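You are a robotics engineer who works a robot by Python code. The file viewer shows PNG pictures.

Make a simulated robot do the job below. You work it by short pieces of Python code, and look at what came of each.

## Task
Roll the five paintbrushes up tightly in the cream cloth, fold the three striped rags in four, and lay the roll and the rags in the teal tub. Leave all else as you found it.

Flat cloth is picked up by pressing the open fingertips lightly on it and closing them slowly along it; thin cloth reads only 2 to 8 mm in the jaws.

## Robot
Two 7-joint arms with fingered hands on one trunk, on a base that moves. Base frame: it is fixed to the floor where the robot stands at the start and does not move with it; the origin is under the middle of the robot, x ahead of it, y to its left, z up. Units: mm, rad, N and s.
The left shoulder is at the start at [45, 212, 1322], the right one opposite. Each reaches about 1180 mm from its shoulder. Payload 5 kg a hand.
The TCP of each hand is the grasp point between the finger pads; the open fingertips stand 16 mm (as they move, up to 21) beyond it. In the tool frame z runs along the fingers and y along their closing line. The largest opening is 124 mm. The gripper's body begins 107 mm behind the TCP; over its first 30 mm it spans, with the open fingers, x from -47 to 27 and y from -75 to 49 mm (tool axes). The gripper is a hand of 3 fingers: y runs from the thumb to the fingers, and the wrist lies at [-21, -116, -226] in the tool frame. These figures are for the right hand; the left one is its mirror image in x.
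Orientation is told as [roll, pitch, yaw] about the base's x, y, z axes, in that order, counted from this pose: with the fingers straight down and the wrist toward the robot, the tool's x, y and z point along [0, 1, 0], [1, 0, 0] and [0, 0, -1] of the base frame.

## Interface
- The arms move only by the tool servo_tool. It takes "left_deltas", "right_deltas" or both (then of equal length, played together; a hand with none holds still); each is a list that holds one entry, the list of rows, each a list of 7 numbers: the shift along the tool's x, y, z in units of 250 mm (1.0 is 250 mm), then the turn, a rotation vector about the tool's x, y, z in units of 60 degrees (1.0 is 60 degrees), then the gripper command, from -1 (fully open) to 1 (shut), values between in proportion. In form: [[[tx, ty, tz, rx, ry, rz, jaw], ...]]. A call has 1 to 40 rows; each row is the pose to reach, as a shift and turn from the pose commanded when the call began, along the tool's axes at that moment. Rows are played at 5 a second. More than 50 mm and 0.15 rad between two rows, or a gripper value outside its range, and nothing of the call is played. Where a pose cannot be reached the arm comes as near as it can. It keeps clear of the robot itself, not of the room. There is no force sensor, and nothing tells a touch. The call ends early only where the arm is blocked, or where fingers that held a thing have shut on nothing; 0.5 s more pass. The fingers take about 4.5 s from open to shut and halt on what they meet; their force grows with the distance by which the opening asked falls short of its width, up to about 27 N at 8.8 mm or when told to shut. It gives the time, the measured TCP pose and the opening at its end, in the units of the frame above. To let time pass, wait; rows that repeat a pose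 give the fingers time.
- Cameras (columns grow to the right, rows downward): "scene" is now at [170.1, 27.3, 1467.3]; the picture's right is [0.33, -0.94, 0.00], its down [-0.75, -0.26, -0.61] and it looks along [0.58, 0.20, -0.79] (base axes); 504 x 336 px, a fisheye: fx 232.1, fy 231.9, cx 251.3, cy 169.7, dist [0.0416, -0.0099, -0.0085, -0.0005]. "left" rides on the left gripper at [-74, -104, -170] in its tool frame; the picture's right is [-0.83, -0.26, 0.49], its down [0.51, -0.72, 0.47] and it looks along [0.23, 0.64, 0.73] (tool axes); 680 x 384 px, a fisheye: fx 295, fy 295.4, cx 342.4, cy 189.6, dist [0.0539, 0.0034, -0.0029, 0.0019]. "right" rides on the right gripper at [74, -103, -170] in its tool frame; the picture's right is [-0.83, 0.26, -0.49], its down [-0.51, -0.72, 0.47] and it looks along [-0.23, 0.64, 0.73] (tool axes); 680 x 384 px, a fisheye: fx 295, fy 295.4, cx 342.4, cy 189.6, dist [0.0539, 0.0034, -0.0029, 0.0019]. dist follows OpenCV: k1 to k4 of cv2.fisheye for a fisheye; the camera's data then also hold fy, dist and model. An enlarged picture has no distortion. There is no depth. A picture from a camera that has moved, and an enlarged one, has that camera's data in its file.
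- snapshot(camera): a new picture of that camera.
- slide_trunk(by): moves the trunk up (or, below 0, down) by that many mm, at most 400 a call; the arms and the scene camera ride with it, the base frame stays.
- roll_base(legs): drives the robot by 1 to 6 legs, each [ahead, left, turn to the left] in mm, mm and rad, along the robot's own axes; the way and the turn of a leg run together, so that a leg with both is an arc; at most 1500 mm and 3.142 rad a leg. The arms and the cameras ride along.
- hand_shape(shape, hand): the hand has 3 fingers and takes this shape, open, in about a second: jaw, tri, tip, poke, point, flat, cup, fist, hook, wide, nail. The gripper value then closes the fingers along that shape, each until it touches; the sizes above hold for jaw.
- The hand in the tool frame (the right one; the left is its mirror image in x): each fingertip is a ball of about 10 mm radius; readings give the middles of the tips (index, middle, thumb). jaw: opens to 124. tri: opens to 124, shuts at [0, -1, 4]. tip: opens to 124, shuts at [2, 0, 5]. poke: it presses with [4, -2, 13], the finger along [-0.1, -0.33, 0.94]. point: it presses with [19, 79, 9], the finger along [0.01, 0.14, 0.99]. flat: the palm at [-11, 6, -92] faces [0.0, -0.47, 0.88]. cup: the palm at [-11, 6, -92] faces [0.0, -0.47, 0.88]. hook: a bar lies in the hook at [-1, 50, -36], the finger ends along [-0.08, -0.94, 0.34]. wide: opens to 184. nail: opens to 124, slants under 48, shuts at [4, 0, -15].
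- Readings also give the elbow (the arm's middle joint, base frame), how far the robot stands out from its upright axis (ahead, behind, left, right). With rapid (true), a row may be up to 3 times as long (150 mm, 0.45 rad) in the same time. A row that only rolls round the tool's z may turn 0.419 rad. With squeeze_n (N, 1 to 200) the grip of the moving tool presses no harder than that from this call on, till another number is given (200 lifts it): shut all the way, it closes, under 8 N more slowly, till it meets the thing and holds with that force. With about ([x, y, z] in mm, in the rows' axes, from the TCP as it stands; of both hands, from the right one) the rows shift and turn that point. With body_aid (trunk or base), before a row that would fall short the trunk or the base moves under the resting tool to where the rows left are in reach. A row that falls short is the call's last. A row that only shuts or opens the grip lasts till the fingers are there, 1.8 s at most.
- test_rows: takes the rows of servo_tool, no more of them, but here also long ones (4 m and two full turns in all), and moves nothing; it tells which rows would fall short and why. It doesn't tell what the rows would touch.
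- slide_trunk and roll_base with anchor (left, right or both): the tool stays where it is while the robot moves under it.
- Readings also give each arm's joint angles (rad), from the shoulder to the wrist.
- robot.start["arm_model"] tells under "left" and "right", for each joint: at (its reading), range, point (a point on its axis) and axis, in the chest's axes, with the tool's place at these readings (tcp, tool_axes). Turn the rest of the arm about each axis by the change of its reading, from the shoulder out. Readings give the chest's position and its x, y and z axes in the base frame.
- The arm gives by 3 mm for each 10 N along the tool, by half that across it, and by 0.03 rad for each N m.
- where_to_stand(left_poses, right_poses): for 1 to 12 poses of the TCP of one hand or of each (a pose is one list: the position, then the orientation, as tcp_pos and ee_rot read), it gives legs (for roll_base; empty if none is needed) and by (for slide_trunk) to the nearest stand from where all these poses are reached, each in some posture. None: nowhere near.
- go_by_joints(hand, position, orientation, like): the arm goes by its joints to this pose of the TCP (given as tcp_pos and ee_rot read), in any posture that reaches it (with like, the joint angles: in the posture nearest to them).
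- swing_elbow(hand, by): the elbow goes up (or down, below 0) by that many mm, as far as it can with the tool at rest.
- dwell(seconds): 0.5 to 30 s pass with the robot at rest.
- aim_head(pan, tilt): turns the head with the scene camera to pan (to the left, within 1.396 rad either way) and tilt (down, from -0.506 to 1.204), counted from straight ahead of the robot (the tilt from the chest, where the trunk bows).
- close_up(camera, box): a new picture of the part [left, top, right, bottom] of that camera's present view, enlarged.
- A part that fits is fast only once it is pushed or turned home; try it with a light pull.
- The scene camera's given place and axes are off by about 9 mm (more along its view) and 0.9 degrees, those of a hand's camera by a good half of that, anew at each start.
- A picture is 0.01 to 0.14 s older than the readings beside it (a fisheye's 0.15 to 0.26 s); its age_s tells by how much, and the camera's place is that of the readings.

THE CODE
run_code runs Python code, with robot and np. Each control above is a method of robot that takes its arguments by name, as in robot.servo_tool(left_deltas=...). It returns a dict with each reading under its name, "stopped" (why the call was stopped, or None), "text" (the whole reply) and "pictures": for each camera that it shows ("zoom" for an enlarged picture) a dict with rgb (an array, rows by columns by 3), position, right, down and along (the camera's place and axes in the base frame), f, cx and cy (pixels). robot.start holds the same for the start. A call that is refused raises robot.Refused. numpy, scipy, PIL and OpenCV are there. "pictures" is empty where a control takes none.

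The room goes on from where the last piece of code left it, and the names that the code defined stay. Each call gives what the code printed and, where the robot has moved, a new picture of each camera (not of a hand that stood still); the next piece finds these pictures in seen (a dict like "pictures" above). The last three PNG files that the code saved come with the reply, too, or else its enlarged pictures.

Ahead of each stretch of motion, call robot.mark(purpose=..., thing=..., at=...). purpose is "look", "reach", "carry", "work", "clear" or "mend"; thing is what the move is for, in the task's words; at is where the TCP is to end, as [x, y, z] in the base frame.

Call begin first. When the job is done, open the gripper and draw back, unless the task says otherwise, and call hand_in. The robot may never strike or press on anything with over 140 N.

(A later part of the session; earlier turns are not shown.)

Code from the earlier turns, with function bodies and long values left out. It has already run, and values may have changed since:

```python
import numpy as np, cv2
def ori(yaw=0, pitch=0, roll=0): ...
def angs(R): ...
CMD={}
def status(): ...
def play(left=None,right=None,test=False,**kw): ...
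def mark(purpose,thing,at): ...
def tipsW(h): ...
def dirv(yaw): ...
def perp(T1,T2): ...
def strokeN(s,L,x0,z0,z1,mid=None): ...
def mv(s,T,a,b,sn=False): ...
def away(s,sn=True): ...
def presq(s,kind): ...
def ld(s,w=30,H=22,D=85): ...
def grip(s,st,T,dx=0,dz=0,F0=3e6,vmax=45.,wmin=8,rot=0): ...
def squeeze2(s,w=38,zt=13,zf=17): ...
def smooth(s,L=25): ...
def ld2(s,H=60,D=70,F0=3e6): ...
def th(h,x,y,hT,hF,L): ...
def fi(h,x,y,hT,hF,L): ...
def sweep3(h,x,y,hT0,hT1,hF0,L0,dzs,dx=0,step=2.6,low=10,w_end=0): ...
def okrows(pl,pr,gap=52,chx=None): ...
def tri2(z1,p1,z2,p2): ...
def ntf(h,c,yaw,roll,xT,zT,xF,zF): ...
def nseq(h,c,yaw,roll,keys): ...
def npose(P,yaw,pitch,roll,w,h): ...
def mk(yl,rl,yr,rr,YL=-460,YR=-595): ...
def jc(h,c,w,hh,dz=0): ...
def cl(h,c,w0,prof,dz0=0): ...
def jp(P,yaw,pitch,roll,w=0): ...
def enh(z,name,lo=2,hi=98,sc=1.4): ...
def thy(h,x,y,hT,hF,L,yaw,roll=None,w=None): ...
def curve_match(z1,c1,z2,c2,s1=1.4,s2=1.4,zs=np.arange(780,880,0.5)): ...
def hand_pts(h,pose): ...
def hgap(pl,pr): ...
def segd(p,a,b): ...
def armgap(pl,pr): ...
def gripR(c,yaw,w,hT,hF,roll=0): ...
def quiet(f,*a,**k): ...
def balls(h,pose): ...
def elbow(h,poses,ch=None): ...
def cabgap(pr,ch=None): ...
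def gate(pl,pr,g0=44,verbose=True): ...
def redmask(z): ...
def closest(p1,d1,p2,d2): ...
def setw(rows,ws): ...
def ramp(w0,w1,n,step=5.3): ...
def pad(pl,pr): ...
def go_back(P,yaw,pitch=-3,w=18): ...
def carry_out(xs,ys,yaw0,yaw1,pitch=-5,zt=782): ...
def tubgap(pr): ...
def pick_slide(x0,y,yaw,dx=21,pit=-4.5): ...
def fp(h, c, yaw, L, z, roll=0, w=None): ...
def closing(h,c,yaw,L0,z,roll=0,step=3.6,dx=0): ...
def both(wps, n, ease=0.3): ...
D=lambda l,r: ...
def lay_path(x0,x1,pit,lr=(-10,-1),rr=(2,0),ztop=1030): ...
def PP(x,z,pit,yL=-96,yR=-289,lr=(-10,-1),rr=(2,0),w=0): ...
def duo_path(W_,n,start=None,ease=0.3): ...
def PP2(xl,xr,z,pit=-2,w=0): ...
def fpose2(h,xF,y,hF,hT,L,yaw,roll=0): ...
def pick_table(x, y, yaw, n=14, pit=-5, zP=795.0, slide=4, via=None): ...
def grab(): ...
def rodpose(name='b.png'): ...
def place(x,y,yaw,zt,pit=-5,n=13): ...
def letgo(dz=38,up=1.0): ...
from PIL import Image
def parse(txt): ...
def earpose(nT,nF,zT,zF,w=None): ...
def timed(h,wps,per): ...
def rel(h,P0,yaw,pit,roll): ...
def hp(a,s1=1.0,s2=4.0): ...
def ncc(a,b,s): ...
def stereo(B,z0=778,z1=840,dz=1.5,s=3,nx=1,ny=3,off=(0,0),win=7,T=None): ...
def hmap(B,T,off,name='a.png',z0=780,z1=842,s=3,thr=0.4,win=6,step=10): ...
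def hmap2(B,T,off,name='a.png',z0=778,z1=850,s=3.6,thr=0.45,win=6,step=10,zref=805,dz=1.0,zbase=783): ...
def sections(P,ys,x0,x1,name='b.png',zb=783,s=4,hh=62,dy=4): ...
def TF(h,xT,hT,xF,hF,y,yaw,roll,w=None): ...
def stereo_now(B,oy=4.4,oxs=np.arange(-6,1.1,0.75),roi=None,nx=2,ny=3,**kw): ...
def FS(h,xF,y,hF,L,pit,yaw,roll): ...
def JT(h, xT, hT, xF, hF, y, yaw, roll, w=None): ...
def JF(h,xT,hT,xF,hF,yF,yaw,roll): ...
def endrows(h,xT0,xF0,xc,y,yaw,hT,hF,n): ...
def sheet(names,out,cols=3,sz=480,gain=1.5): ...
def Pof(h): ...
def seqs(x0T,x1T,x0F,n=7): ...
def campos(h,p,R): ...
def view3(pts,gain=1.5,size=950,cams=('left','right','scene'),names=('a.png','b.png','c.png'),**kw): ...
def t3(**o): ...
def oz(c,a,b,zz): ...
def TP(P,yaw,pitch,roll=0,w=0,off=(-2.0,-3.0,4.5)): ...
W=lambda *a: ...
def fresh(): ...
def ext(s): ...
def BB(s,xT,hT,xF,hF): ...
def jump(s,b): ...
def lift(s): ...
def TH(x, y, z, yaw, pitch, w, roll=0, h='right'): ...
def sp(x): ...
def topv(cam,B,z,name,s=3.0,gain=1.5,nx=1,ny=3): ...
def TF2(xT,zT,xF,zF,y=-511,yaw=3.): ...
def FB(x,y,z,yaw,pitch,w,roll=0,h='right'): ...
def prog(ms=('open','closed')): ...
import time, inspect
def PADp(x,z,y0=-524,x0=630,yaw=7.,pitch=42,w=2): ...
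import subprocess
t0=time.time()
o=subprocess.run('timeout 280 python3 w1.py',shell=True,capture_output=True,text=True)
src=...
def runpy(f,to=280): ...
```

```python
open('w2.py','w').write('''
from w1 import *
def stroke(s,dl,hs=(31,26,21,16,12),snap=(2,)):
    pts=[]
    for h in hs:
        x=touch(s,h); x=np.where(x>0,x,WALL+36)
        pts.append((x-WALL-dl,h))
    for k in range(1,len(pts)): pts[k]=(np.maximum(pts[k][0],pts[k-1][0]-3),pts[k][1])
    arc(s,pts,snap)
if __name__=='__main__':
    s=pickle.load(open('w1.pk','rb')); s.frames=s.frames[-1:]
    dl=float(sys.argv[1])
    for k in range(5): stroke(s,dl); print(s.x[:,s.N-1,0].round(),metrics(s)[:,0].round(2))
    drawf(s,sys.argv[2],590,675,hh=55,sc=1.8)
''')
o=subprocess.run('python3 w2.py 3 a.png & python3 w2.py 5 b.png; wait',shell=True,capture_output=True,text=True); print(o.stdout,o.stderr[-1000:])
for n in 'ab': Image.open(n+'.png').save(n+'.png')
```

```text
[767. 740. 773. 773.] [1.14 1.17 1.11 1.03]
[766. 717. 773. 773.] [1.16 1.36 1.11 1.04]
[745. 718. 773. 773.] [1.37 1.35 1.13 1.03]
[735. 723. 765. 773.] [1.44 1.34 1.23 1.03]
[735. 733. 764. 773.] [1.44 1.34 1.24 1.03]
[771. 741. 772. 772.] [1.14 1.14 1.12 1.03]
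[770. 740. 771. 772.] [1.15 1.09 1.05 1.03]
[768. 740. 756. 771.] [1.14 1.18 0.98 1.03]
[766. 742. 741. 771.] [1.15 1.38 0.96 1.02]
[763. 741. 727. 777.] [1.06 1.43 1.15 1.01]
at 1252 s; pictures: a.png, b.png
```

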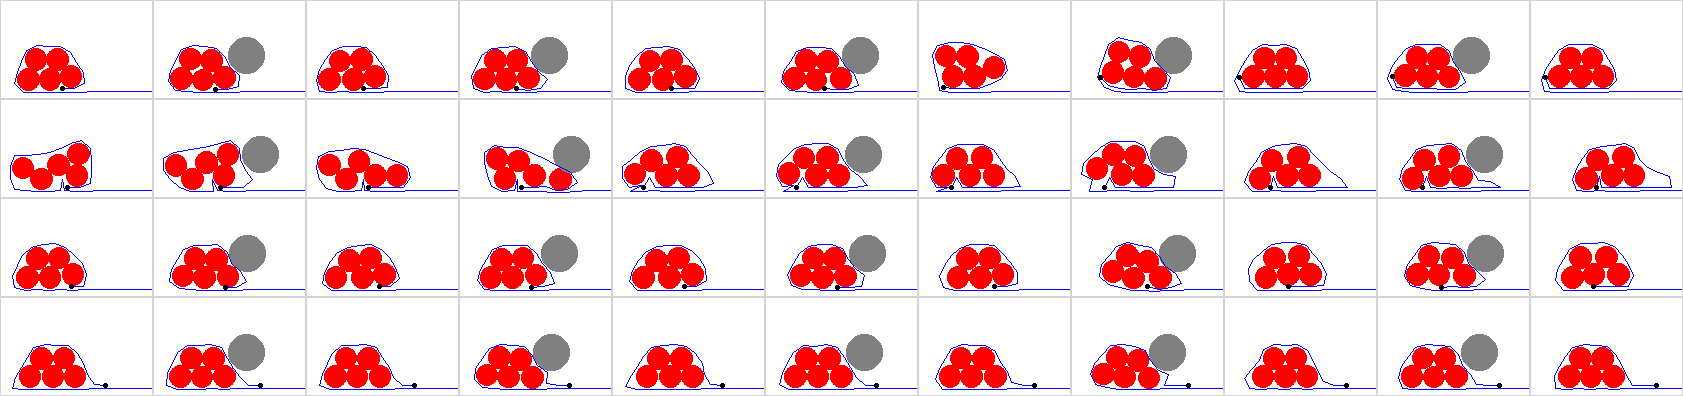

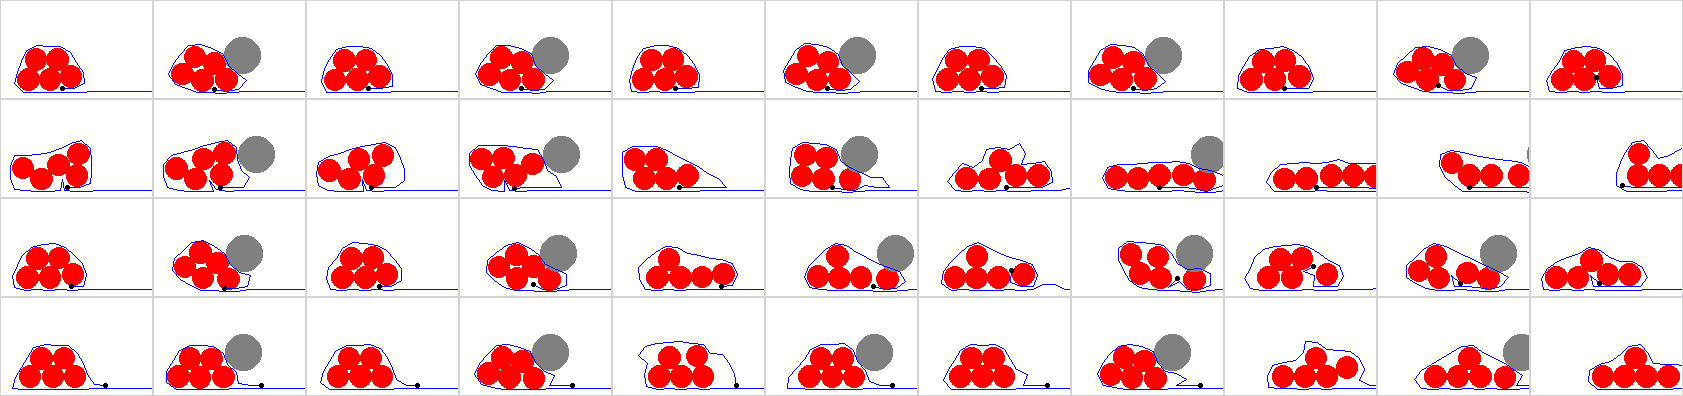

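```python
open('w3.py','w').write('''
from w1 import *
def spiral(pars,xr,send,L=262,th=1.9):
    # flat row; outer end at arc 'send' (counter-clockwise from bottom front) of the last turn
    c=np.array([(i*11.9,0) for i in range(5)],float)
    a=np.linspace(-np.pi/2-6*np.pi,-np.pi/2+2*np.pi,1600); nn=np.stack([np.cos(a),np.sin(a)],-1); k=np.argmax(nn@c.T,1)
    def build(a0):
        off=RB+0.95+th*np.maximum(a-a0,0)/(2*np.pi); P=c[k]+nn*off[:,None]; d=np.r_[0,np.cumsum(np.linalg.norm(np.diff(P,axis=0),axis=1))]
        d0=np.interp(-np.pi/2+0.01,a,d); t=np.arange(d0+send-L,d0+send,1.0); return np.stack([np.interp(t,d,P[:,0]),np.interp(t,d,P[:,1])],-1),np.interp(t[0],d,a)
    a0=-3*np.pi
    for i in range(4): P,a0=build(a0)
    z0=P[:,1].min()-0.95; return make(P+[xr+RB+3,-z0],c+[xr+RB+3,-z0],pars)
def iron(s,pts,snap):
    W=[J(s,WALL+x,h,100,200) for x,h in pts]; jump(s,W[0])
    for k in range(1,len(W)): go(s,[W[k]],v=50,snap=k in snap)
    up(s,(0,25,0,0,0,0)); s.run(0.3); s.snap()
if __name__=='__main__':
    s=spiral(PARS,603,float(sys.argv[1]))
    m0=metrics(s)
    iron(s,[(92,12),(68,12),(53,12),(50,22),(42,34),(30,40),(13,40)],(1,2,3,4,5,6))
    drawf(s,sys.argv[2],590,690,hh=60,sc=1.8); print(sys.argv[1],np.c_[m0[:,[0,2,4]],metrics(s)[:,[0,2,3,4]]].round(2))
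''')
o=subprocess.run('python3 w3.py 72 a.png & python3 w3.py 125 b.png; wait',shell=True,capture_output=True,text=True); print(o.stdout,o.stderr[-1000:])
for n in 'ab': Image.open(n+'.png').save(n+'.png')
```

```text
125 [[  1.58  67.56 156.42   1.65  57.78  28.99 147.86]
 [  1.58  67.35 155.93   1.65  56.84  31.07 150.01]
 [  1.58  67.35 156.5    1.61  53.08  31.44 143.62]
 [  1.58  67.55 156.33   1.62  70.67  27.49 165.65]]
72 [[  1.84  65.88 152.81   1.6   69.98  27.54 166.33]
 [  1.85  65.68 152.59   1.13  52.62  41.67 158.71]
 [  1.84  66.03 153.04   1.33  64.37  33.59 164.66]
 [  1.85  65.65 152.58   1.27  60.62  29.87 149.85]]
at 1252 s; pictures: a.png, b.png
```

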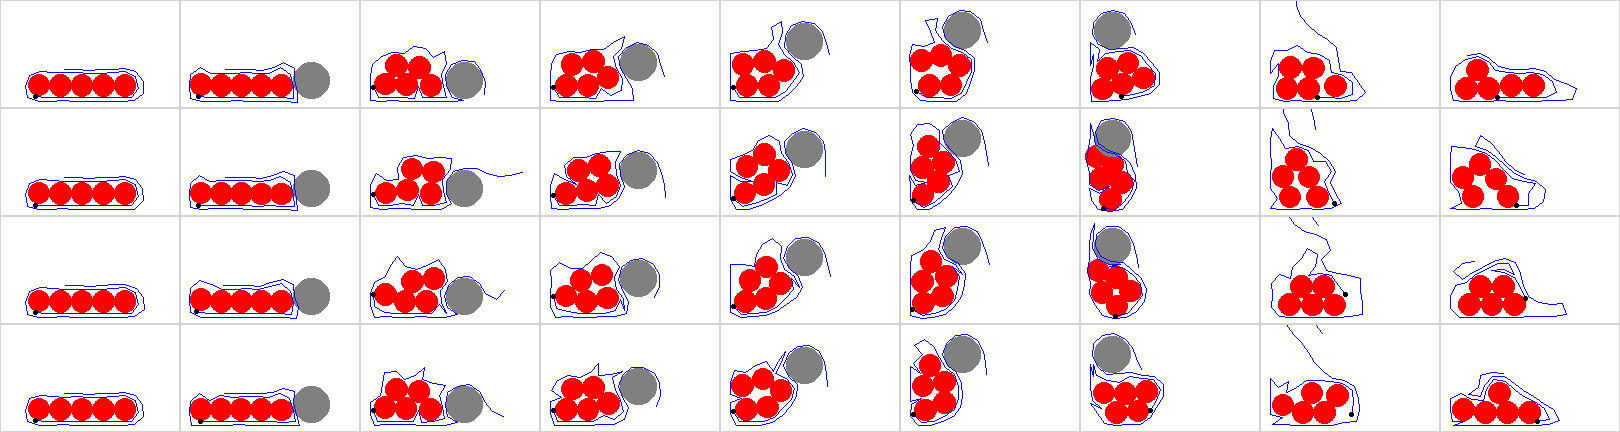

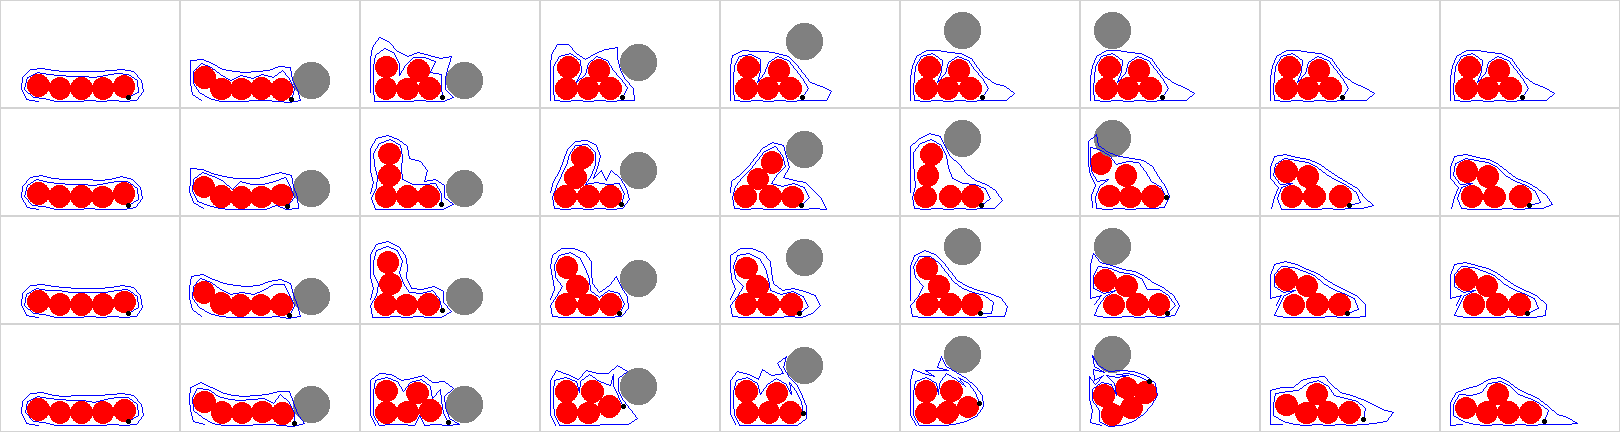

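```python
open('w4.py','w').write('''
import os; os.environ['OMP_NUM_THREADS']='1'; os.environ['OPENBLAS_NUM_THREADS']='1'
from h1 import *
import h1, sys, pickle
XW=857.; RIM=(861.5,50.)
def K(s,x,h):
    f=lambda a:h1._f(s,a); return np.stack([np.stack([XW-f(x),f(h)],-1),np.stack([f(100),f(200)],-1),np.stack([f(RIM[0]),f(RIM[1])],-1)],1)
def corner(pars,fl,L=262,N=42,rf=300.):
    B=len(pars); g=lambda k:[p[k] for p in pars]
    s=Sim(B,N,np.zeros(5),mu_t=g('mu_t'),mu_c=g('mu_c'),mu_b=g('mu_b'),mu_f=g('mu_f'),kb=g('kb'),rb=RB,mb=10.,F=3)
    s.r[-1]=4.5; s.mu[:,-1]=0.3; R=RB+0.95; z=RB+1.9
    fl=np.broadcast_to(fl,(B,)); s.h=L/(N-1); s.rf=rf
    for b in range(B):
        c=np.array([(XW-14-(4-i)*12.1,z) for i in range(5)])
        a=np.linspace(np.pi/2,1.5*np.pi,30); rear=c[0]+R*np.stack([np.cos(a),np.sin(a)],-1)
        a=np.linspace(-np.pi/2,0,12); foot=np.array([XW-1-5,5.95])+5*np.stack([np.cos(a),np.sin(a)],-1)
        a=np.linspace(np.pi,0,20); top=np.array(RIM)+5.6*np.stack([np.cos(a),np.sin(a)],-1)
        P=np.vstack([[c[0]+[fl[b],R]],rear,foot,top,[(867.3,6),(872,1),(1100,1)]])
        d=np.r_[0,np.cumsum(np.linalg.norm(np.diff(P,axis=0),axis=1))]; t=np.linspace(0,L+2.0,N)
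        s.x[b,:N]=np.stack([np.interp(t,d,P[:,0]),np.interp(t,d,P[:,1])],-1); s.x[b,N:N+5]=c+[0,0]
        s.x[b,N:N+5,1]+=np.random.default_rng(b).random(5)*0.3
    s.x[:,N+5:]=K(s,300,200)
    for k in range(40): s.run(0.002); s.v*=0; s.w*=0
    s.run(0.1); s.snap(); return s
def stroke(s,pts,snap=(),v=55):
    W=[K(s,x,h) for x,h in pts]
    s.setf(K(s,pts[0][0]+4,np.asarray(pts[0][1])+25)); s.run(0.15,W[0])
    for k in range(1,len(W)):
        d=np.linalg.norm(W[k]-W[k-1],axis=-1).max(); s.run(d/v,W[k])
        if k in snap: s.snap()
    s.run(0.15,K(s,np.asarray(pts[-1][0])+4,np.asarray(pts[-1][1])+18)); s.setf(K(s,300,200)); s.run(0.2); s.snap()
if __name__=='__main__':
    s=corner(PARS,float(sys.argv[1]))
    stroke(s,[(92,13),(50,13),(46,24),(38,33),(28,37),(16,35)],(1,3,5))
    for k in range(4): stroke(s,[(75,13),(48,13),(44,24),(37,33),(28,36),(16,34)],(3,) if k<2 else ())
    drawf(s,sys.argv[2],785,875,hh=62,sc=1.65); print(metrics(s).round(2))
''')
def run2(c1,c2):
    t0=time.time(); o=subprocess.run('python3 %s a.png & python3 %s b.png; wait'%(c1,c2),shell=True,capture_output=True,text=True); print(o.stdout,o.stderr[-1000:],round(time.time()-t0))
    for n in 'ab': Image.open(n+'.png').save(n+'.png')
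run2('w4.py 12','w4.py 35')
```

```text
[[3.2000e-01 1.0000e-02 9.2690e+01 1.4020e+01 1.9648e+02 1.5611e+02]
 [2.0000e-01 0.0000e+00 7.9940e+01 2.2970e+01 1.8241e+02 1.5150e+02]
 [6.0000e-02 0.0000e+00 7.4210e+01 2.1080e+01 1.5935e+02 1.6591e+02]
 [4.5000e-01 3.0000e-02 1.0492e+02 1.6170e+01 2.2314e+02 1.3608e+02]]
[[  1.18   1.09  44.17  49.26 143.48  31.35]
 [  0.96   0.94  39.01  41.11 136.08  36.42]
 [  0.9    0.88  47.61  44.48 146.78  28.31]
 [  0.96   0.83  53.    33.57 142.14  38.99]]
  23
at 1252 s; pictures: a.png, b.png
```

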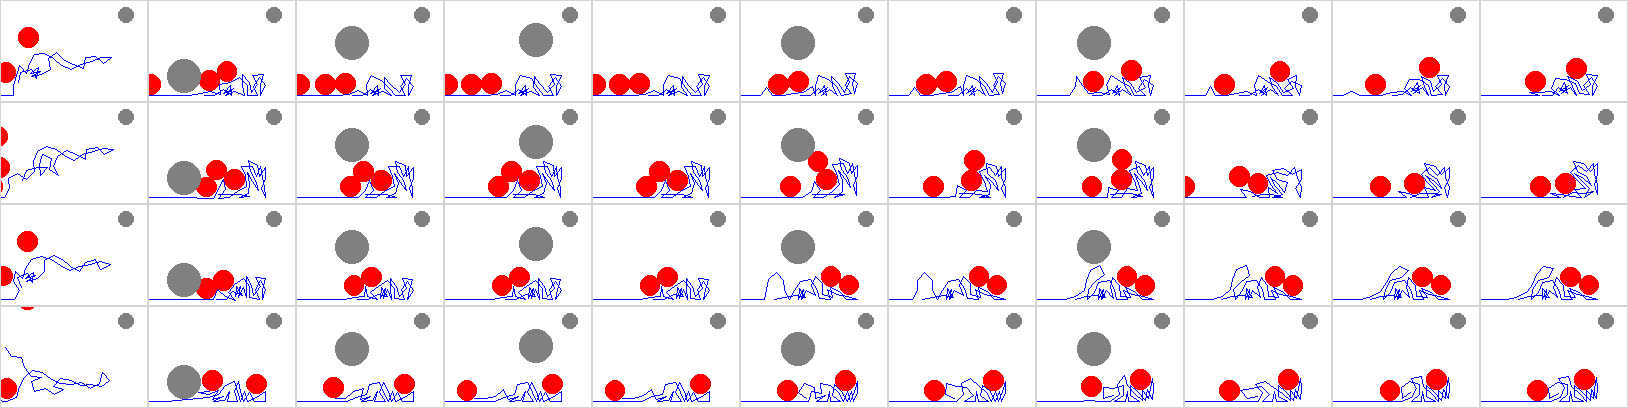

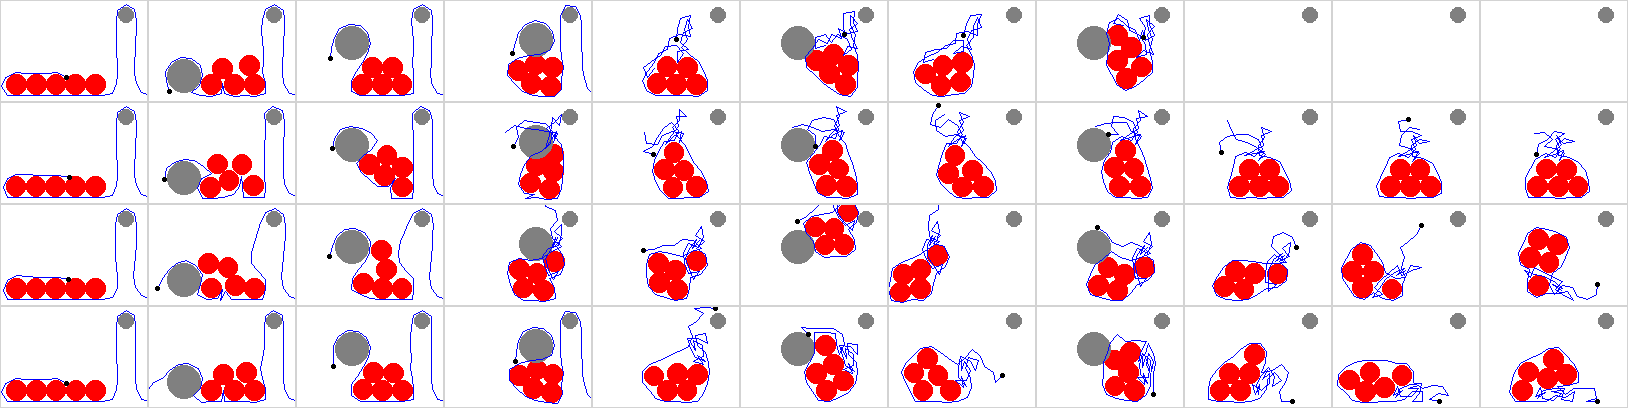

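```python
def PADq(x,z,y0=-497,x0=630,dirn=10.,yaw=10.,pitch=42,w=12): return FB(x,y0+(x-x0)*np.tan(np.radians(dirn)),z,yaw,pitch,w)
wps=[FB(655,-517,826,8,42,7), PADq(634,826), PADq(630,812.5)]
pr=timed('right',wps,[2,4,3])
for x in np.linspace(630,700,11)[1:]: pr.append(PADq(x,812.3))
pr+=[pr[-1]]
if gate([tuple(CMD['left'])],pr):
    mark('work','cream cloth: roll the paintbrushes up',pr[-1][0])
    r=play(None,pr); status(); print(tipsW('right').round(1), balls('right',CMD['right']).round(1))
    time.sleep(1.0)
    pts=[(600,-370,788),(800,-370,788),(600,-660,788),(800,-660,788)]
    view3(pts,gain=1.4); topv('left',(585,815,-675,-350),797,'b.png',s=2.8)
```

```text
left err 0.0 margin [1.19, 0.75, 0.65, 0.91, 1.69, 1.39, 2.31] elbowY 279.0 wristY -126.0 max dw 0.0
right err 0.2 margin [1.77, 0.93, 1.76, 0.87, 1.92, 0.33, 2.83] elbowY -519.0 wristY -529.0 max dw 2.5
camgap 251 | hgap 109 arm 201 cab 367 -> True
left W [ 669.9 -244.4  936.9] ypr [-56.7   0.2  -4.8] w 39.8 | cmd-meas [ 0.1 -0.6 -1.9] [-0.3  0.  -0.3] elbow [ 551.  280. 1314.] q [1.79, 0.35, -1.91, 1.61, 1.17, -0.63, 0.7]
right W [ 690.4 -483.   826.6] ypr [10.2 41.7  0. ] w 12.4 | cmd-meas [0.3 0.2 0.2] [-0.1  0.3 -0.2] elbow [ 316. -469. 1113.] q [1.19, 0.53, -0.81, 0.92, 0.9, -1.61, -0.17]
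t 1256.7 stopped None trunk [-528.0, 35.0]
[[ 697.  -473.   812.1]
 [ 701.5 -496.2  811.7]
 [ 675.4 -486.9  835.4]] [[ 697.6 -472.4  812.5]
 [ 702.4 -496.9  812.1]
 [ 676.1 -485.3  835. ]]
at 1258 s; pictures: scene, right, a.png, c.png, b.png
```

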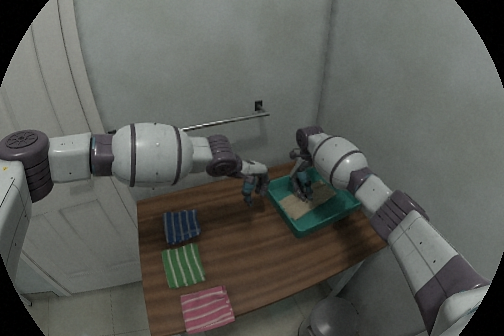

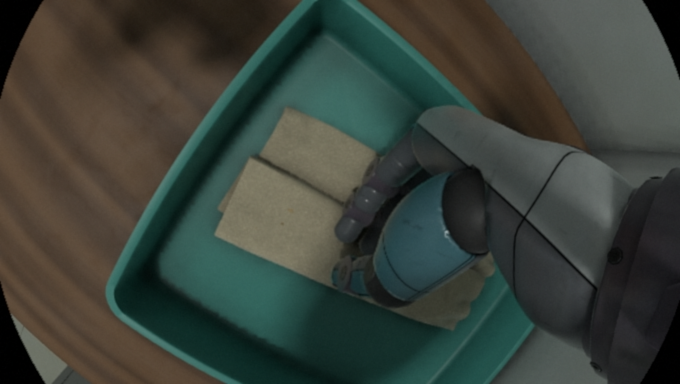

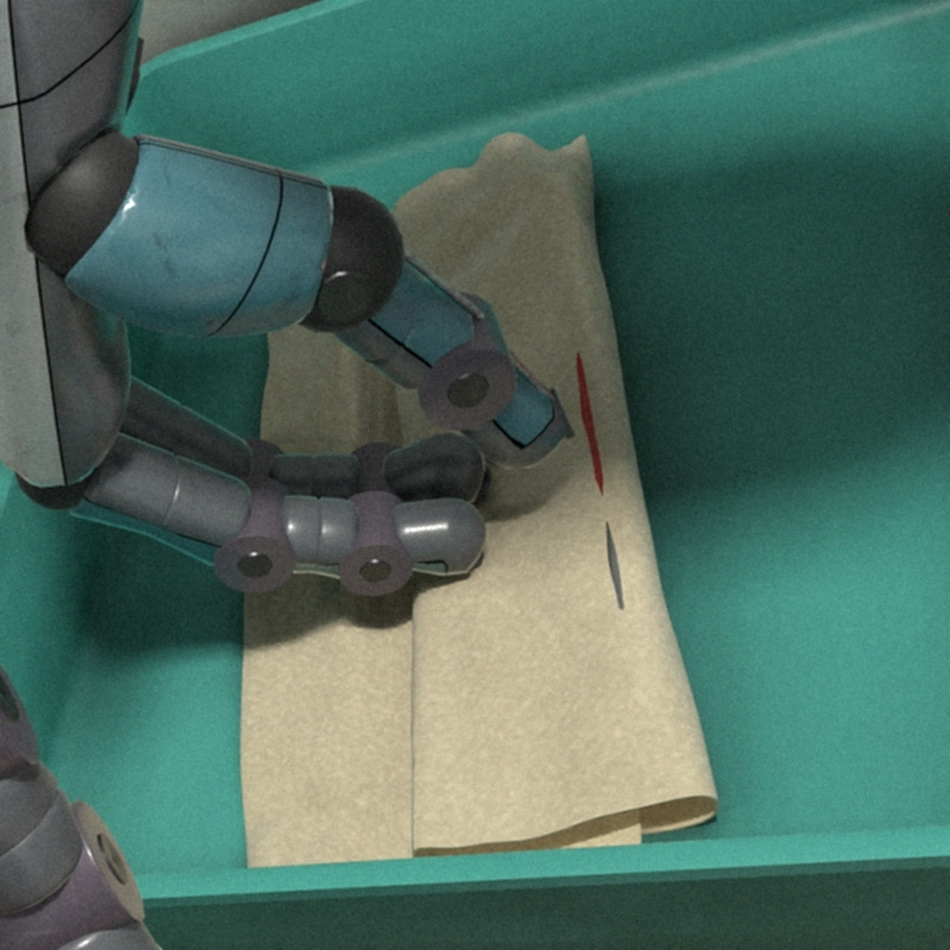

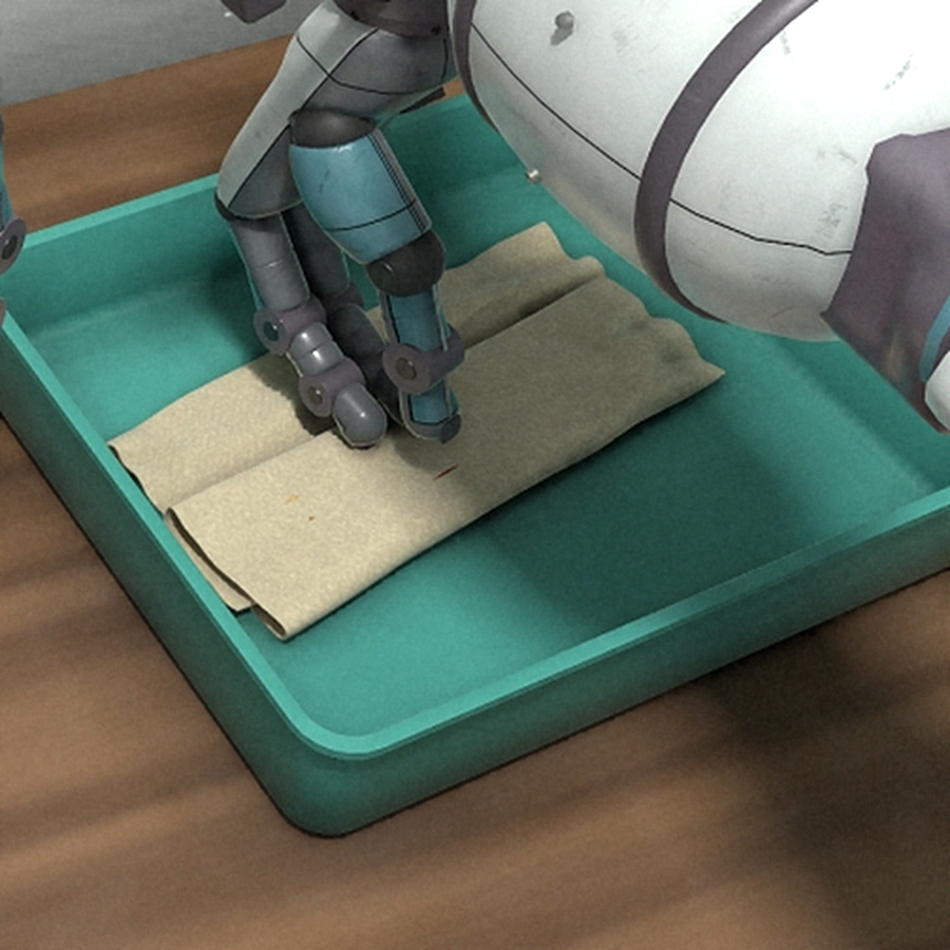

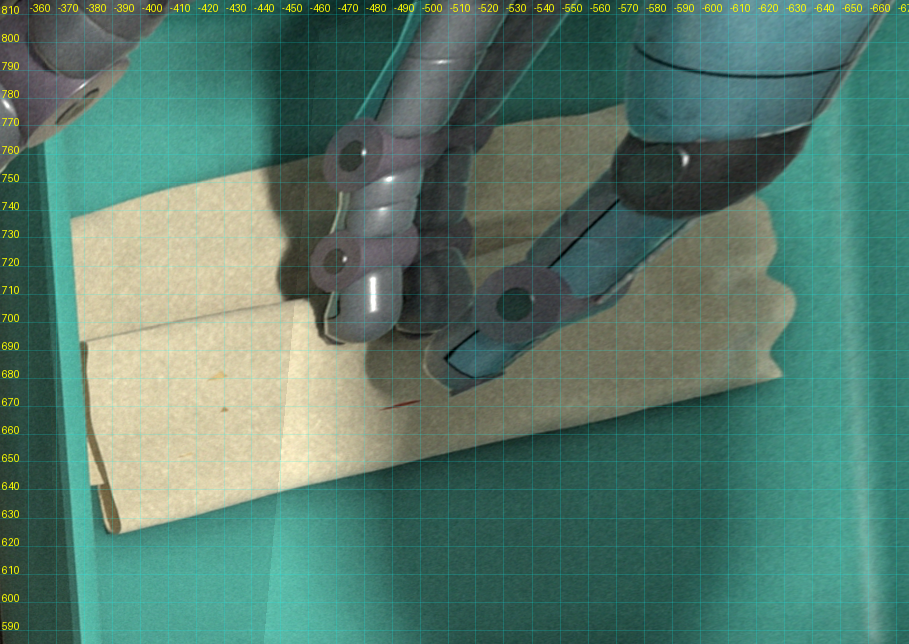

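```python
wps=[PADq(694,823), PADq(664,825), PADq(659,812.5)]
pr=timed('right',wps,[2,3,3])
for x in np.linspace(659,733,11)[1:]: pr.append(PADq(x,812.0))
pr+=[pr[-1]]
if gate([tuple(CMD['left'])],pr):
    mark('work','cream cloth: roll the paintbrushes up',pr[-1][0])
    r=play(None,pr); status(); print(tipsW('right').round(1), balls('right',CMD['right']).round(1))
    time.sleep(1.5)
    view3(pts,gain=1.4); topv('left',(585,815,-675,-350),797,'b.png',s=2.8)
```

```text
left err 0.0 margin [1.18, 0.76, 0.65, 0.91, 1.69, 1.39, 2.31] elbowY 280.0 wristY -126.0 max dw 0.0
right err 0.2 margin [1.7, 0.85, 1.74, 0.69, 1.93, 0.35, 2.78] elbowY -502.0 wristY -500.0 max dw 0.0
camgap 259 | hgap 109 arm 190 cab 394 -> True
left W [ 669.5 -244.5  937.1] ypr [-56.7   0.2  -4.8] w 39.8 | cmd-meas [ 0.5 -0.5 -2.1] [-0.3  0.  -0.3] elbow [ 551.  280. 1314.] q [1.79, 0.35, -1.91, 1.61, 1.17, -0.63, 0.7]
right W [ 723.6 -476.8  826.8] ypr [10.2 41.6  0. ] w 12.4 | cmd-meas [ 0.1 -0.1 -0.3] [-0.1  0.4 -0.2] elbow [ 353. -436. 1129.] q [1.26, 0.44, -0.81, 0.74, 0.87, -1.57, -0.23]
t 1262.6 stopped None trunk [-528.0, 35.0]
[[ 730.3 -466.8  812.3]
 [ 736.2 -491.4  812. ]
 [ 708.6 -480.7  835.6]] [[ 730.6 -466.6  812.2]
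 [ 735.4 -491.1  811.8]
 [ 709.1 -479.5  834.7]]
at 1263 s; pictures: scene, right, a.png, c.png, b.png
```

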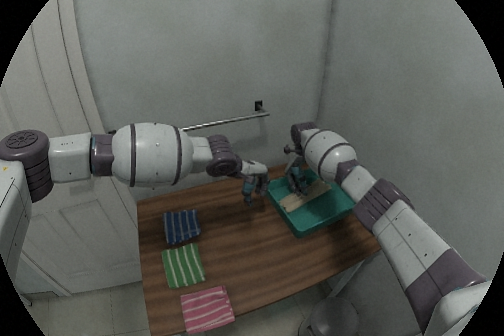

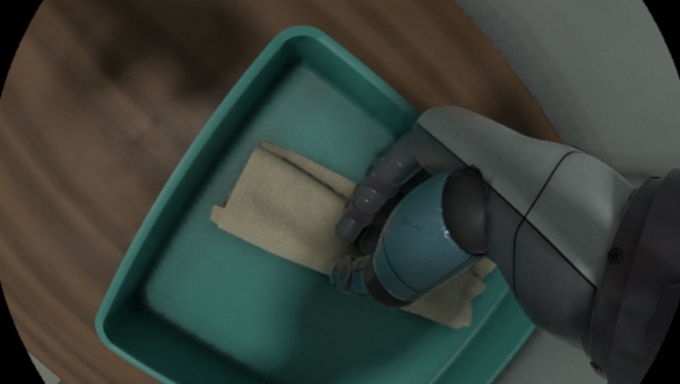

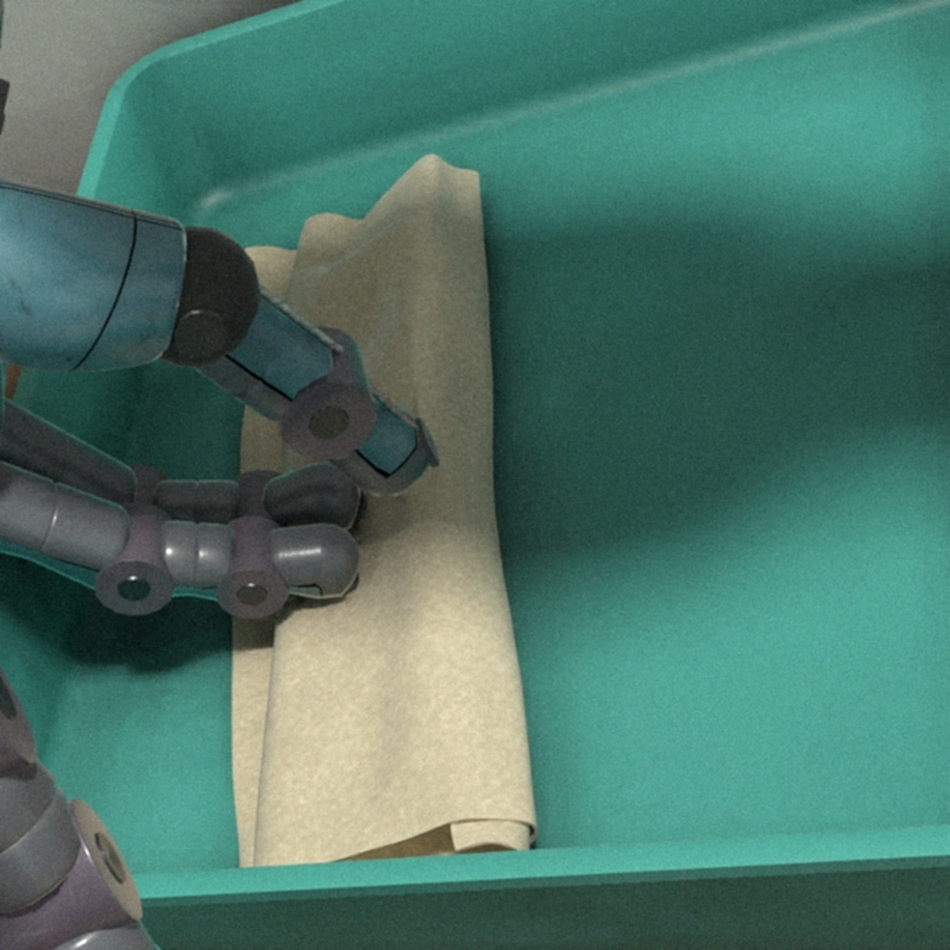

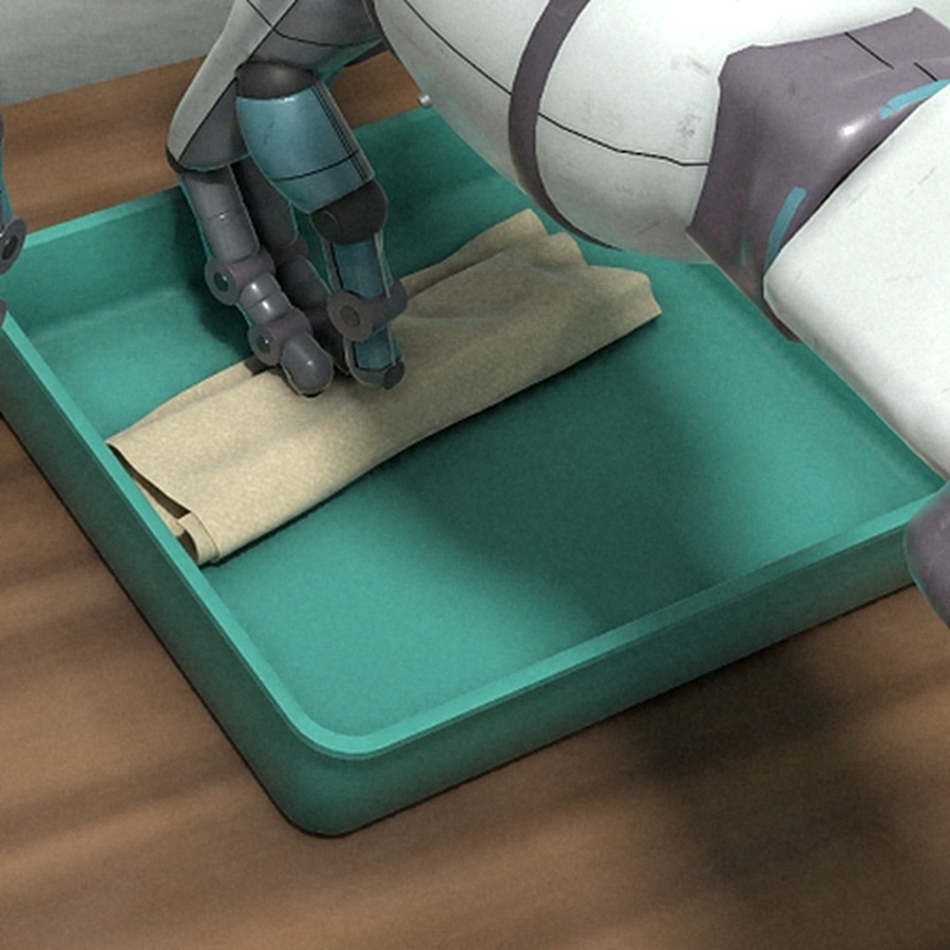

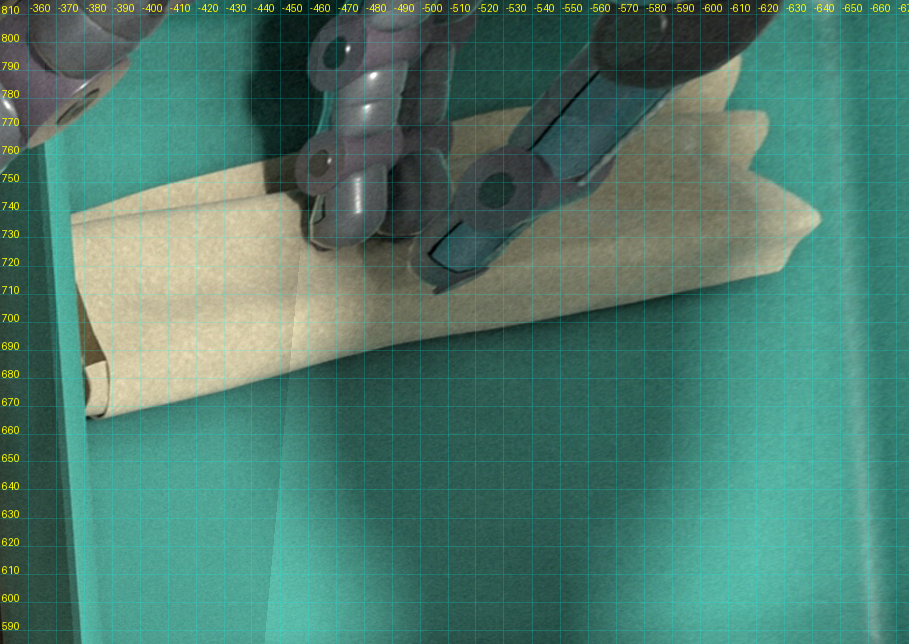

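```python
wps=[FB(735,-484,830,9,36,24), FB(760,-515,834,5,14,58), TF2(682,812,782,812,y=-532,yaw=3), TF2(680,804,782,802.5,y=-533,yaw=3),
     TF2(650,808,752,802.5,y=-535,yaw=3), TF2(622,816,720,802.5,y=-537,yaw=3), TF2(608,831,672,802.5,y=-539,yaw=3)]
pr=timed('right',wps,[3,7,6,3,4,4,7]); pr+=[pr[-1]]
for p in pr[::2]: print(balls('right',p).round(0).tolist(),round(p[2],1),np.round(angs(p[1]),1))
print(gate([tuple(CMD['left'])],pr))
```

```text
[[731.0, -468.0, 819.0], [736.0, -492.0, 818.0], [706.0, -481.0, 843.0]] 16.0 [ 9.7 40.1 -0. ]
[[733.0, -472.0, 830.0], [737.0, -496.0, 830.0], [699.0, -486.0, 857.0]] 24.0 [ 9. 36.  0.]
[[738.0, -479.0, 836.0], [742.0, -503.0, 836.0], [693.0, -494.0, 865.0]] 33.7 [ 8.  30.7 -0. ]
[[745.0, -488.0, 838.0], [749.0, -513.0, 838.0], [689.0, -504.0, 865.0]] 43.4 [ 6.8 24.3 -0. ]
[[754.0, -498.0, 836.0], [757.0, -523.0, 836.0], [685.0, -514.0, 859.0]] 53.1 [ 5.6 17.4 -0. ]
[[763.0, -507.0, 831.0], [765.0, -532.0, 831.0], [683.0, -522.0, 848.0]] 61.7 [ 4.5 10.7  0. ]
[[771.0, -514.0, 824.0], [773.0, -539.0, 824.0], [682.0, -529.0, 833.0]] 69.1 [3.7 4.8 0. ]
[[778.0, -519.0, 816.0], [780.0, -544.0, 816.0], [682.0, -533.0, 819.0]] 76.4 [3.1 0.9 0. ]
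[[783.0, -521.0, 808.0], [785.0, -546.0, 808.0], [682.0, -535.0, 809.0]] 80.8 [ 3.  -0.1 -0. ]
[[782.0, -521.0, 802.0], [783.0, -546.0, 802.0], [679.0, -536.0, 805.0]] 82.2 [ 3.   0.8 -0. ]
[[769.0, -522.0, 801.0], [771.0, -547.0, 801.0], [667.0, -537.0, 806.0]] 82.2 [3.  1.9 0. ]
[[751.0, -523.0, 802.0], [753.0, -548.0, 802.0], [649.0, -538.0, 809.0]] 82.3 [3.  3.1 0. ]
[[734.0, -524.0, 803.0], [736.0, -549.0, 803.0], [634.0, -539.0, 813.0]] 80.7 [ 3.  5. -0.]
[[719.0, -525.0, 802.0], [721.0, -550.0, 802.0], [621.0, -540.0, 817.0]] 79.1 [3.  7.8 0. ]
[[704.0, -526.0, 802.0], [705.0, -551.0, 802.0], [615.0, -540.0, 822.0]] 70.8 [ 3.  11.9  0. ]
[[690.0, -527.0, 801.0], [692.0, -552.0, 801.0], [611.0, -540.0, 826.0]] 62.5 [ 3.  16.6  0. ]
[[677.0, -528.0, 802.0], [679.0, -553.0, 802.0], [608.0, -541.0, 830.0]] 54.3 [ 3.  21.6  0. ]
[[671.0, -528.0, 802.0], [673.0, -553.0, 802.0], [607.0, -541.0, 832.0]] 50.1 [ 3. 24.  0.]
left err 0.0 margin [1.18, 0.76, 0.66, 0.91, 1.69, 1.39, 2.31] elbowY 280.0 wristY -126.0 max dw 0.0
right err 0.3 margin [1.72, 0.87, 1.77, 0.76, 1.91, 0.43, 2.8] elbowY -556.0 wristY -563.0 max dw 4.9
camgap 274 | hgap 118 arm 198 cab 274 -> True
True
at 1263 s; pictures: none, as the robot has not moved
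```

```python
mark('carry','cream cloth roll: slide it back square in the tub',pr[-1][0])
r=play(None,pr); status(); print(tipsW('right').round(1))
time.sleep(1.5)
pts=[(570,-370,788),(740,-370,788),(570,-660,788),(740,-660,788)]
view3(pts,gain=1.4); topv('left',(550,780,-675,-350),797,'b.png',s=2.8)
```

```text
left W [ 669.9 -244.4  936.7] ypr [-56.7   0.2  -4.8] w 39.8 | cmd-meas [ 0.1 -0.6 -1.7] [-0.3  0.  -0.3] elbow [ 551.  280. 1314.] q [1.79, 0.35, -1.91, 1.61, 1.17, -0.63, 0.7]
right W [ 642.2 -538.9  821.9] ypr [ 2.9 23.7 -0. ] w 48.8 | cmd-meas [-0.5 -0.   0.2] [-0.   0.3  0.1] elbow [ 185. -551. 1086.] q [0.93, 0.79, -0.63, 1.3, 0.95, -1.36, -0.01]
t 1270.0 stopped None trunk [-528.0, 35.0]
[[ 671.2 -528.9  804.3]
 [ 672.8 -553.2  803.5]
 [ 608.2 -540.7  832. ]]
at 1270 s; pictures: scene, right, a.png, c.png, b.png
```

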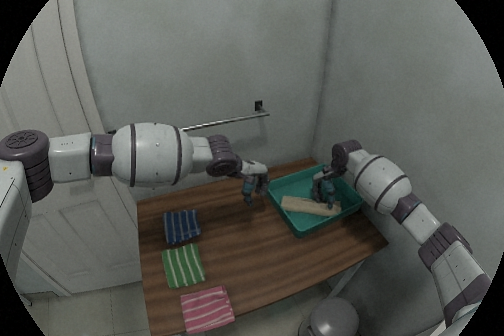

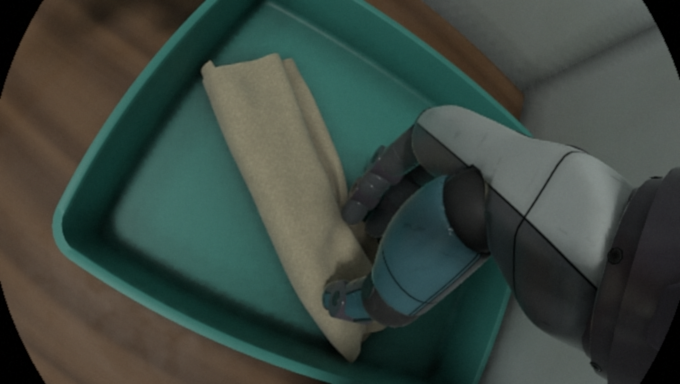

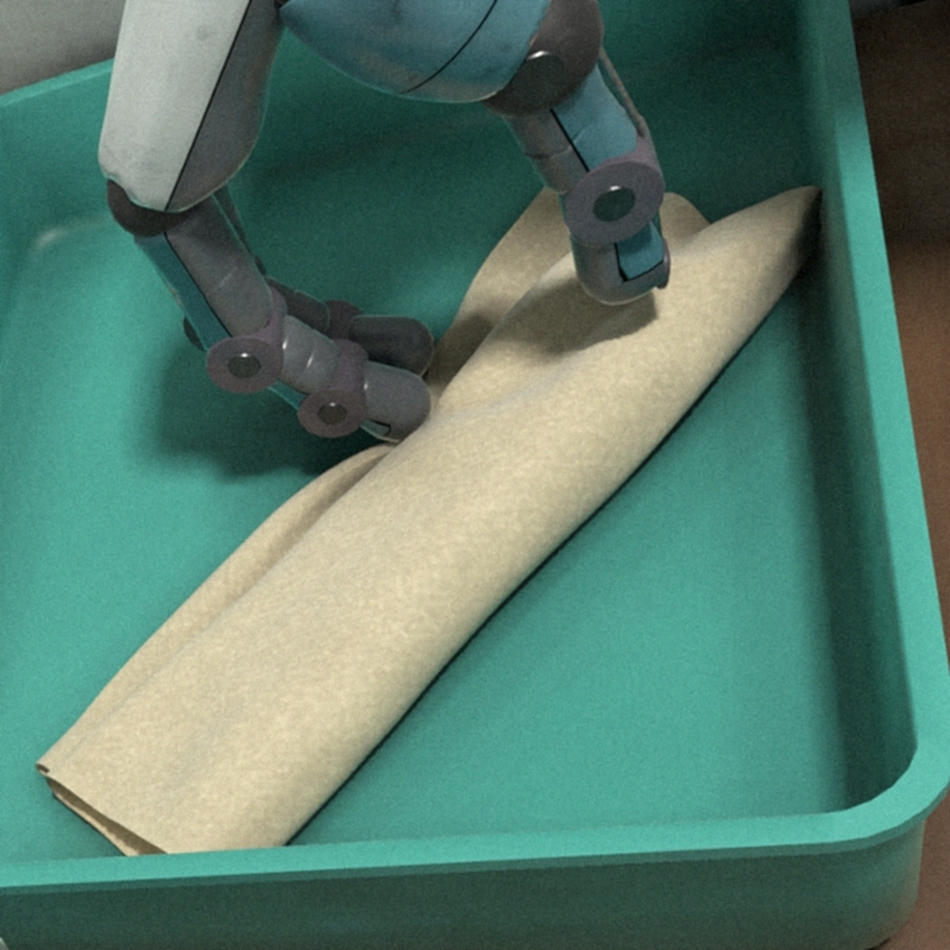

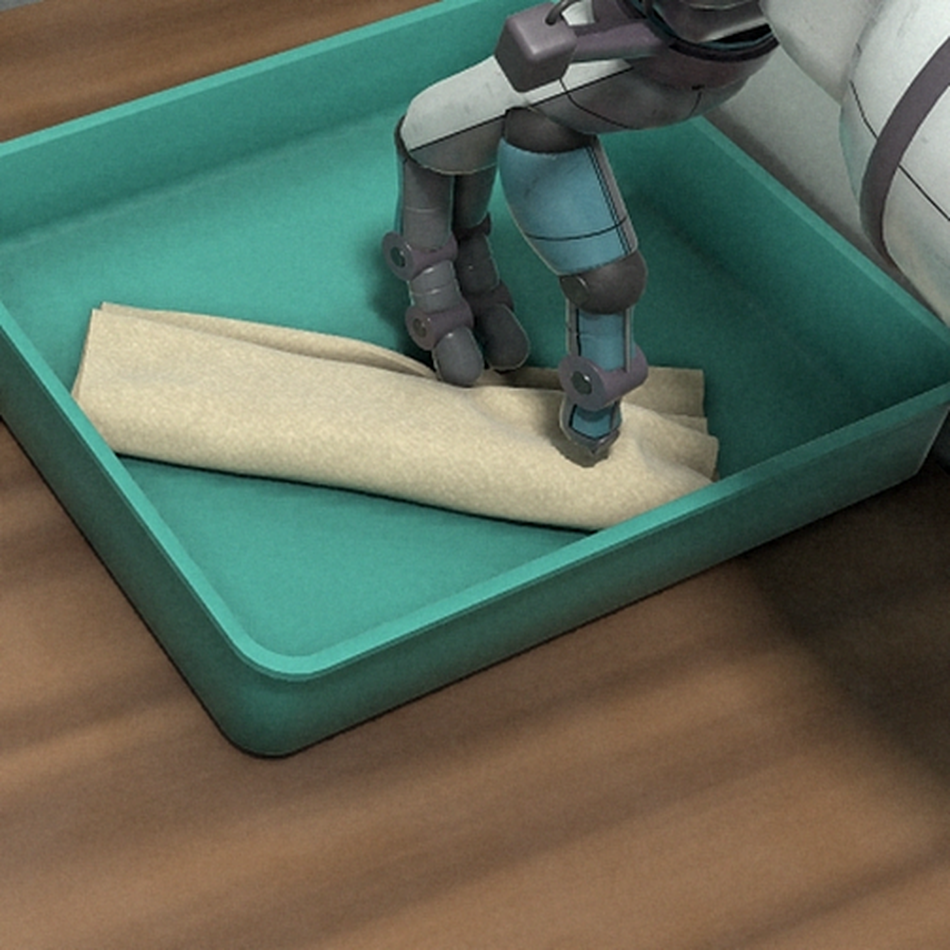

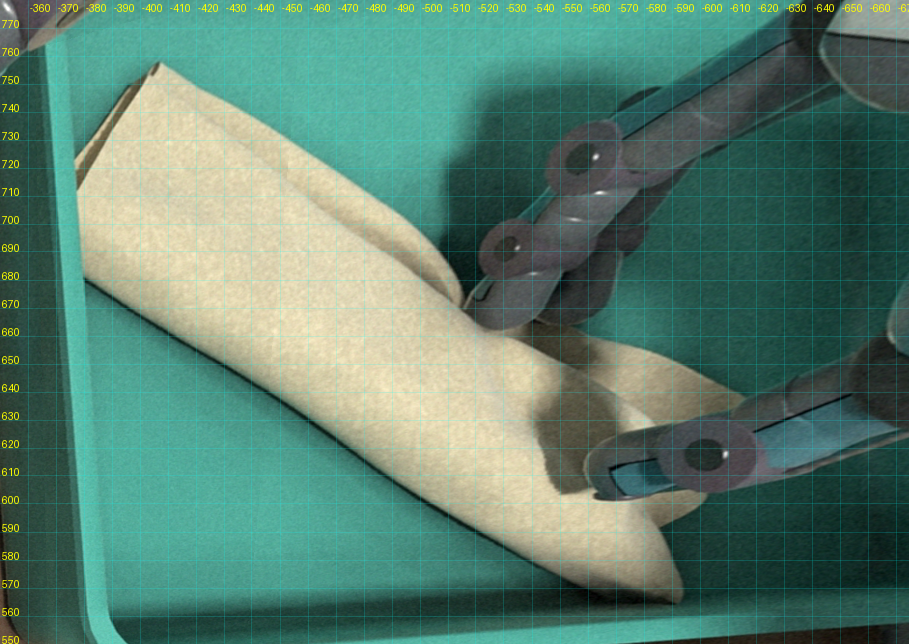

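```python
def GP(cx,cy,z,yaw,pitch,w):
    # pose whose mid point between thumb ball and finger balls is at (cx,cy,z)
    R=ori(yaw,pitch,0); b=balls('right',(np.zeros(3),R,w)); m=(b[:2].mean(0)+b[2])/2
    return (np.array([cx,cy,z],float)-m,R,w)
wps=[GP(650,-530,842,-4,20,62), GP(666,-492,838,-24,6,82), GP(668,-484,803,-30,0,86)]
pr=timed('right',wps,[4,5,6])
for w in np.linspace(86,54,8)[1:]: pr.append(GP(668-(86-w)*0.08,-484+(86-w)*0.045,802.8,-30,0,w))
n0=len(pr)
for t in np.linspace(0,1,11)[1:]:
    s_=t*t*(3-2*t)
    pr.append(GP(665.4+(633-665.4)*s_**1.5,-482.6+(-499+482.6)*s_**0.7,803.3,-30+35.5*s_,2*s_,54))
pr+=[pr[-1]]
for p in pr[::3]: print(balls('right',p).round(0).tolist(),round(p[2],1),np.round(angs(p[1]),1))
print(gate([tuple(CMD['left'])],pr),len(pr))
```

```text
[[675.0, -528.0, 810.0], [676.0, -553.0, 810.0], [608.0, -539.0, 840.0]] 53.1 [ 1.5 23.2  0. ]
[[689.0, -522.0, 827.0], [688.0, -547.0, 827.0], [612.0, -526.0, 857.0]] 62.0 [-4. 20. -0.]
[[708.0, -509.0, 834.0], [701.0, -534.0, 834.0], [616.0, -492.0, 854.0]] 74.0 [-16.4  11.6  -0.4]
[[718.0, -500.0, 829.0], [708.0, -523.0, 829.0], [622.0, -463.0, 838.0]] 82.7 [-26.3   4.2   0.2]
[[720.0, -499.0, 814.0], [708.0, -521.0, 814.0], [624.0, -456.0, 818.0]] 84.7 [-28.8   1.5   0.1]
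[[717.0, -500.0, 802.0], [705.0, -522.0, 802.0], [624.0, -457.0, 803.0]] 81.4 [-30.   0.   0.]
[[710.0, -496.0, 802.0], [698.0, -518.0, 802.0], [629.0, -460.0, 803.0]] 67.7 [-30.   0.   0.]
[[703.0, -492.0, 802.0], [691.0, -514.0, 802.0], [634.0, -462.0, 803.0]] 54.0 [-30.   0.   0.]
[[701.0, -492.0, 803.0], [692.0, -516.0, 803.0], [628.0, -472.0, 804.0]] 54 [-22.3   0.4   0. ]
[[687.0, -489.0, 802.0], [684.0, -513.0, 802.0], [612.0, -488.0, 805.0]] 54 [-7.   1.3  0. ]
[[670.0, -485.0, 802.0], [673.0, -510.0, 802.0], [597.0, -500.0, 805.0]] 54 [4.5 1.9 0. ]
left err 0.0 margin [1.18, 0.76, 0.65, 0.91, 1.69, 1.39, 2.31] elbowY 280.0 wristY -126.0 max dw 0.0
right err 0.2 margin [1.83, 1.16, 1.93, 0.88, 1.91, 0.64, 2.13] elbowY -587.0 wristY -560.0 max dw 4.6
camgap 218 | hgap 92 arm 192 cab 232 -> False
False 33
at 1270 s; pictures: none, as the robot has not moved
```

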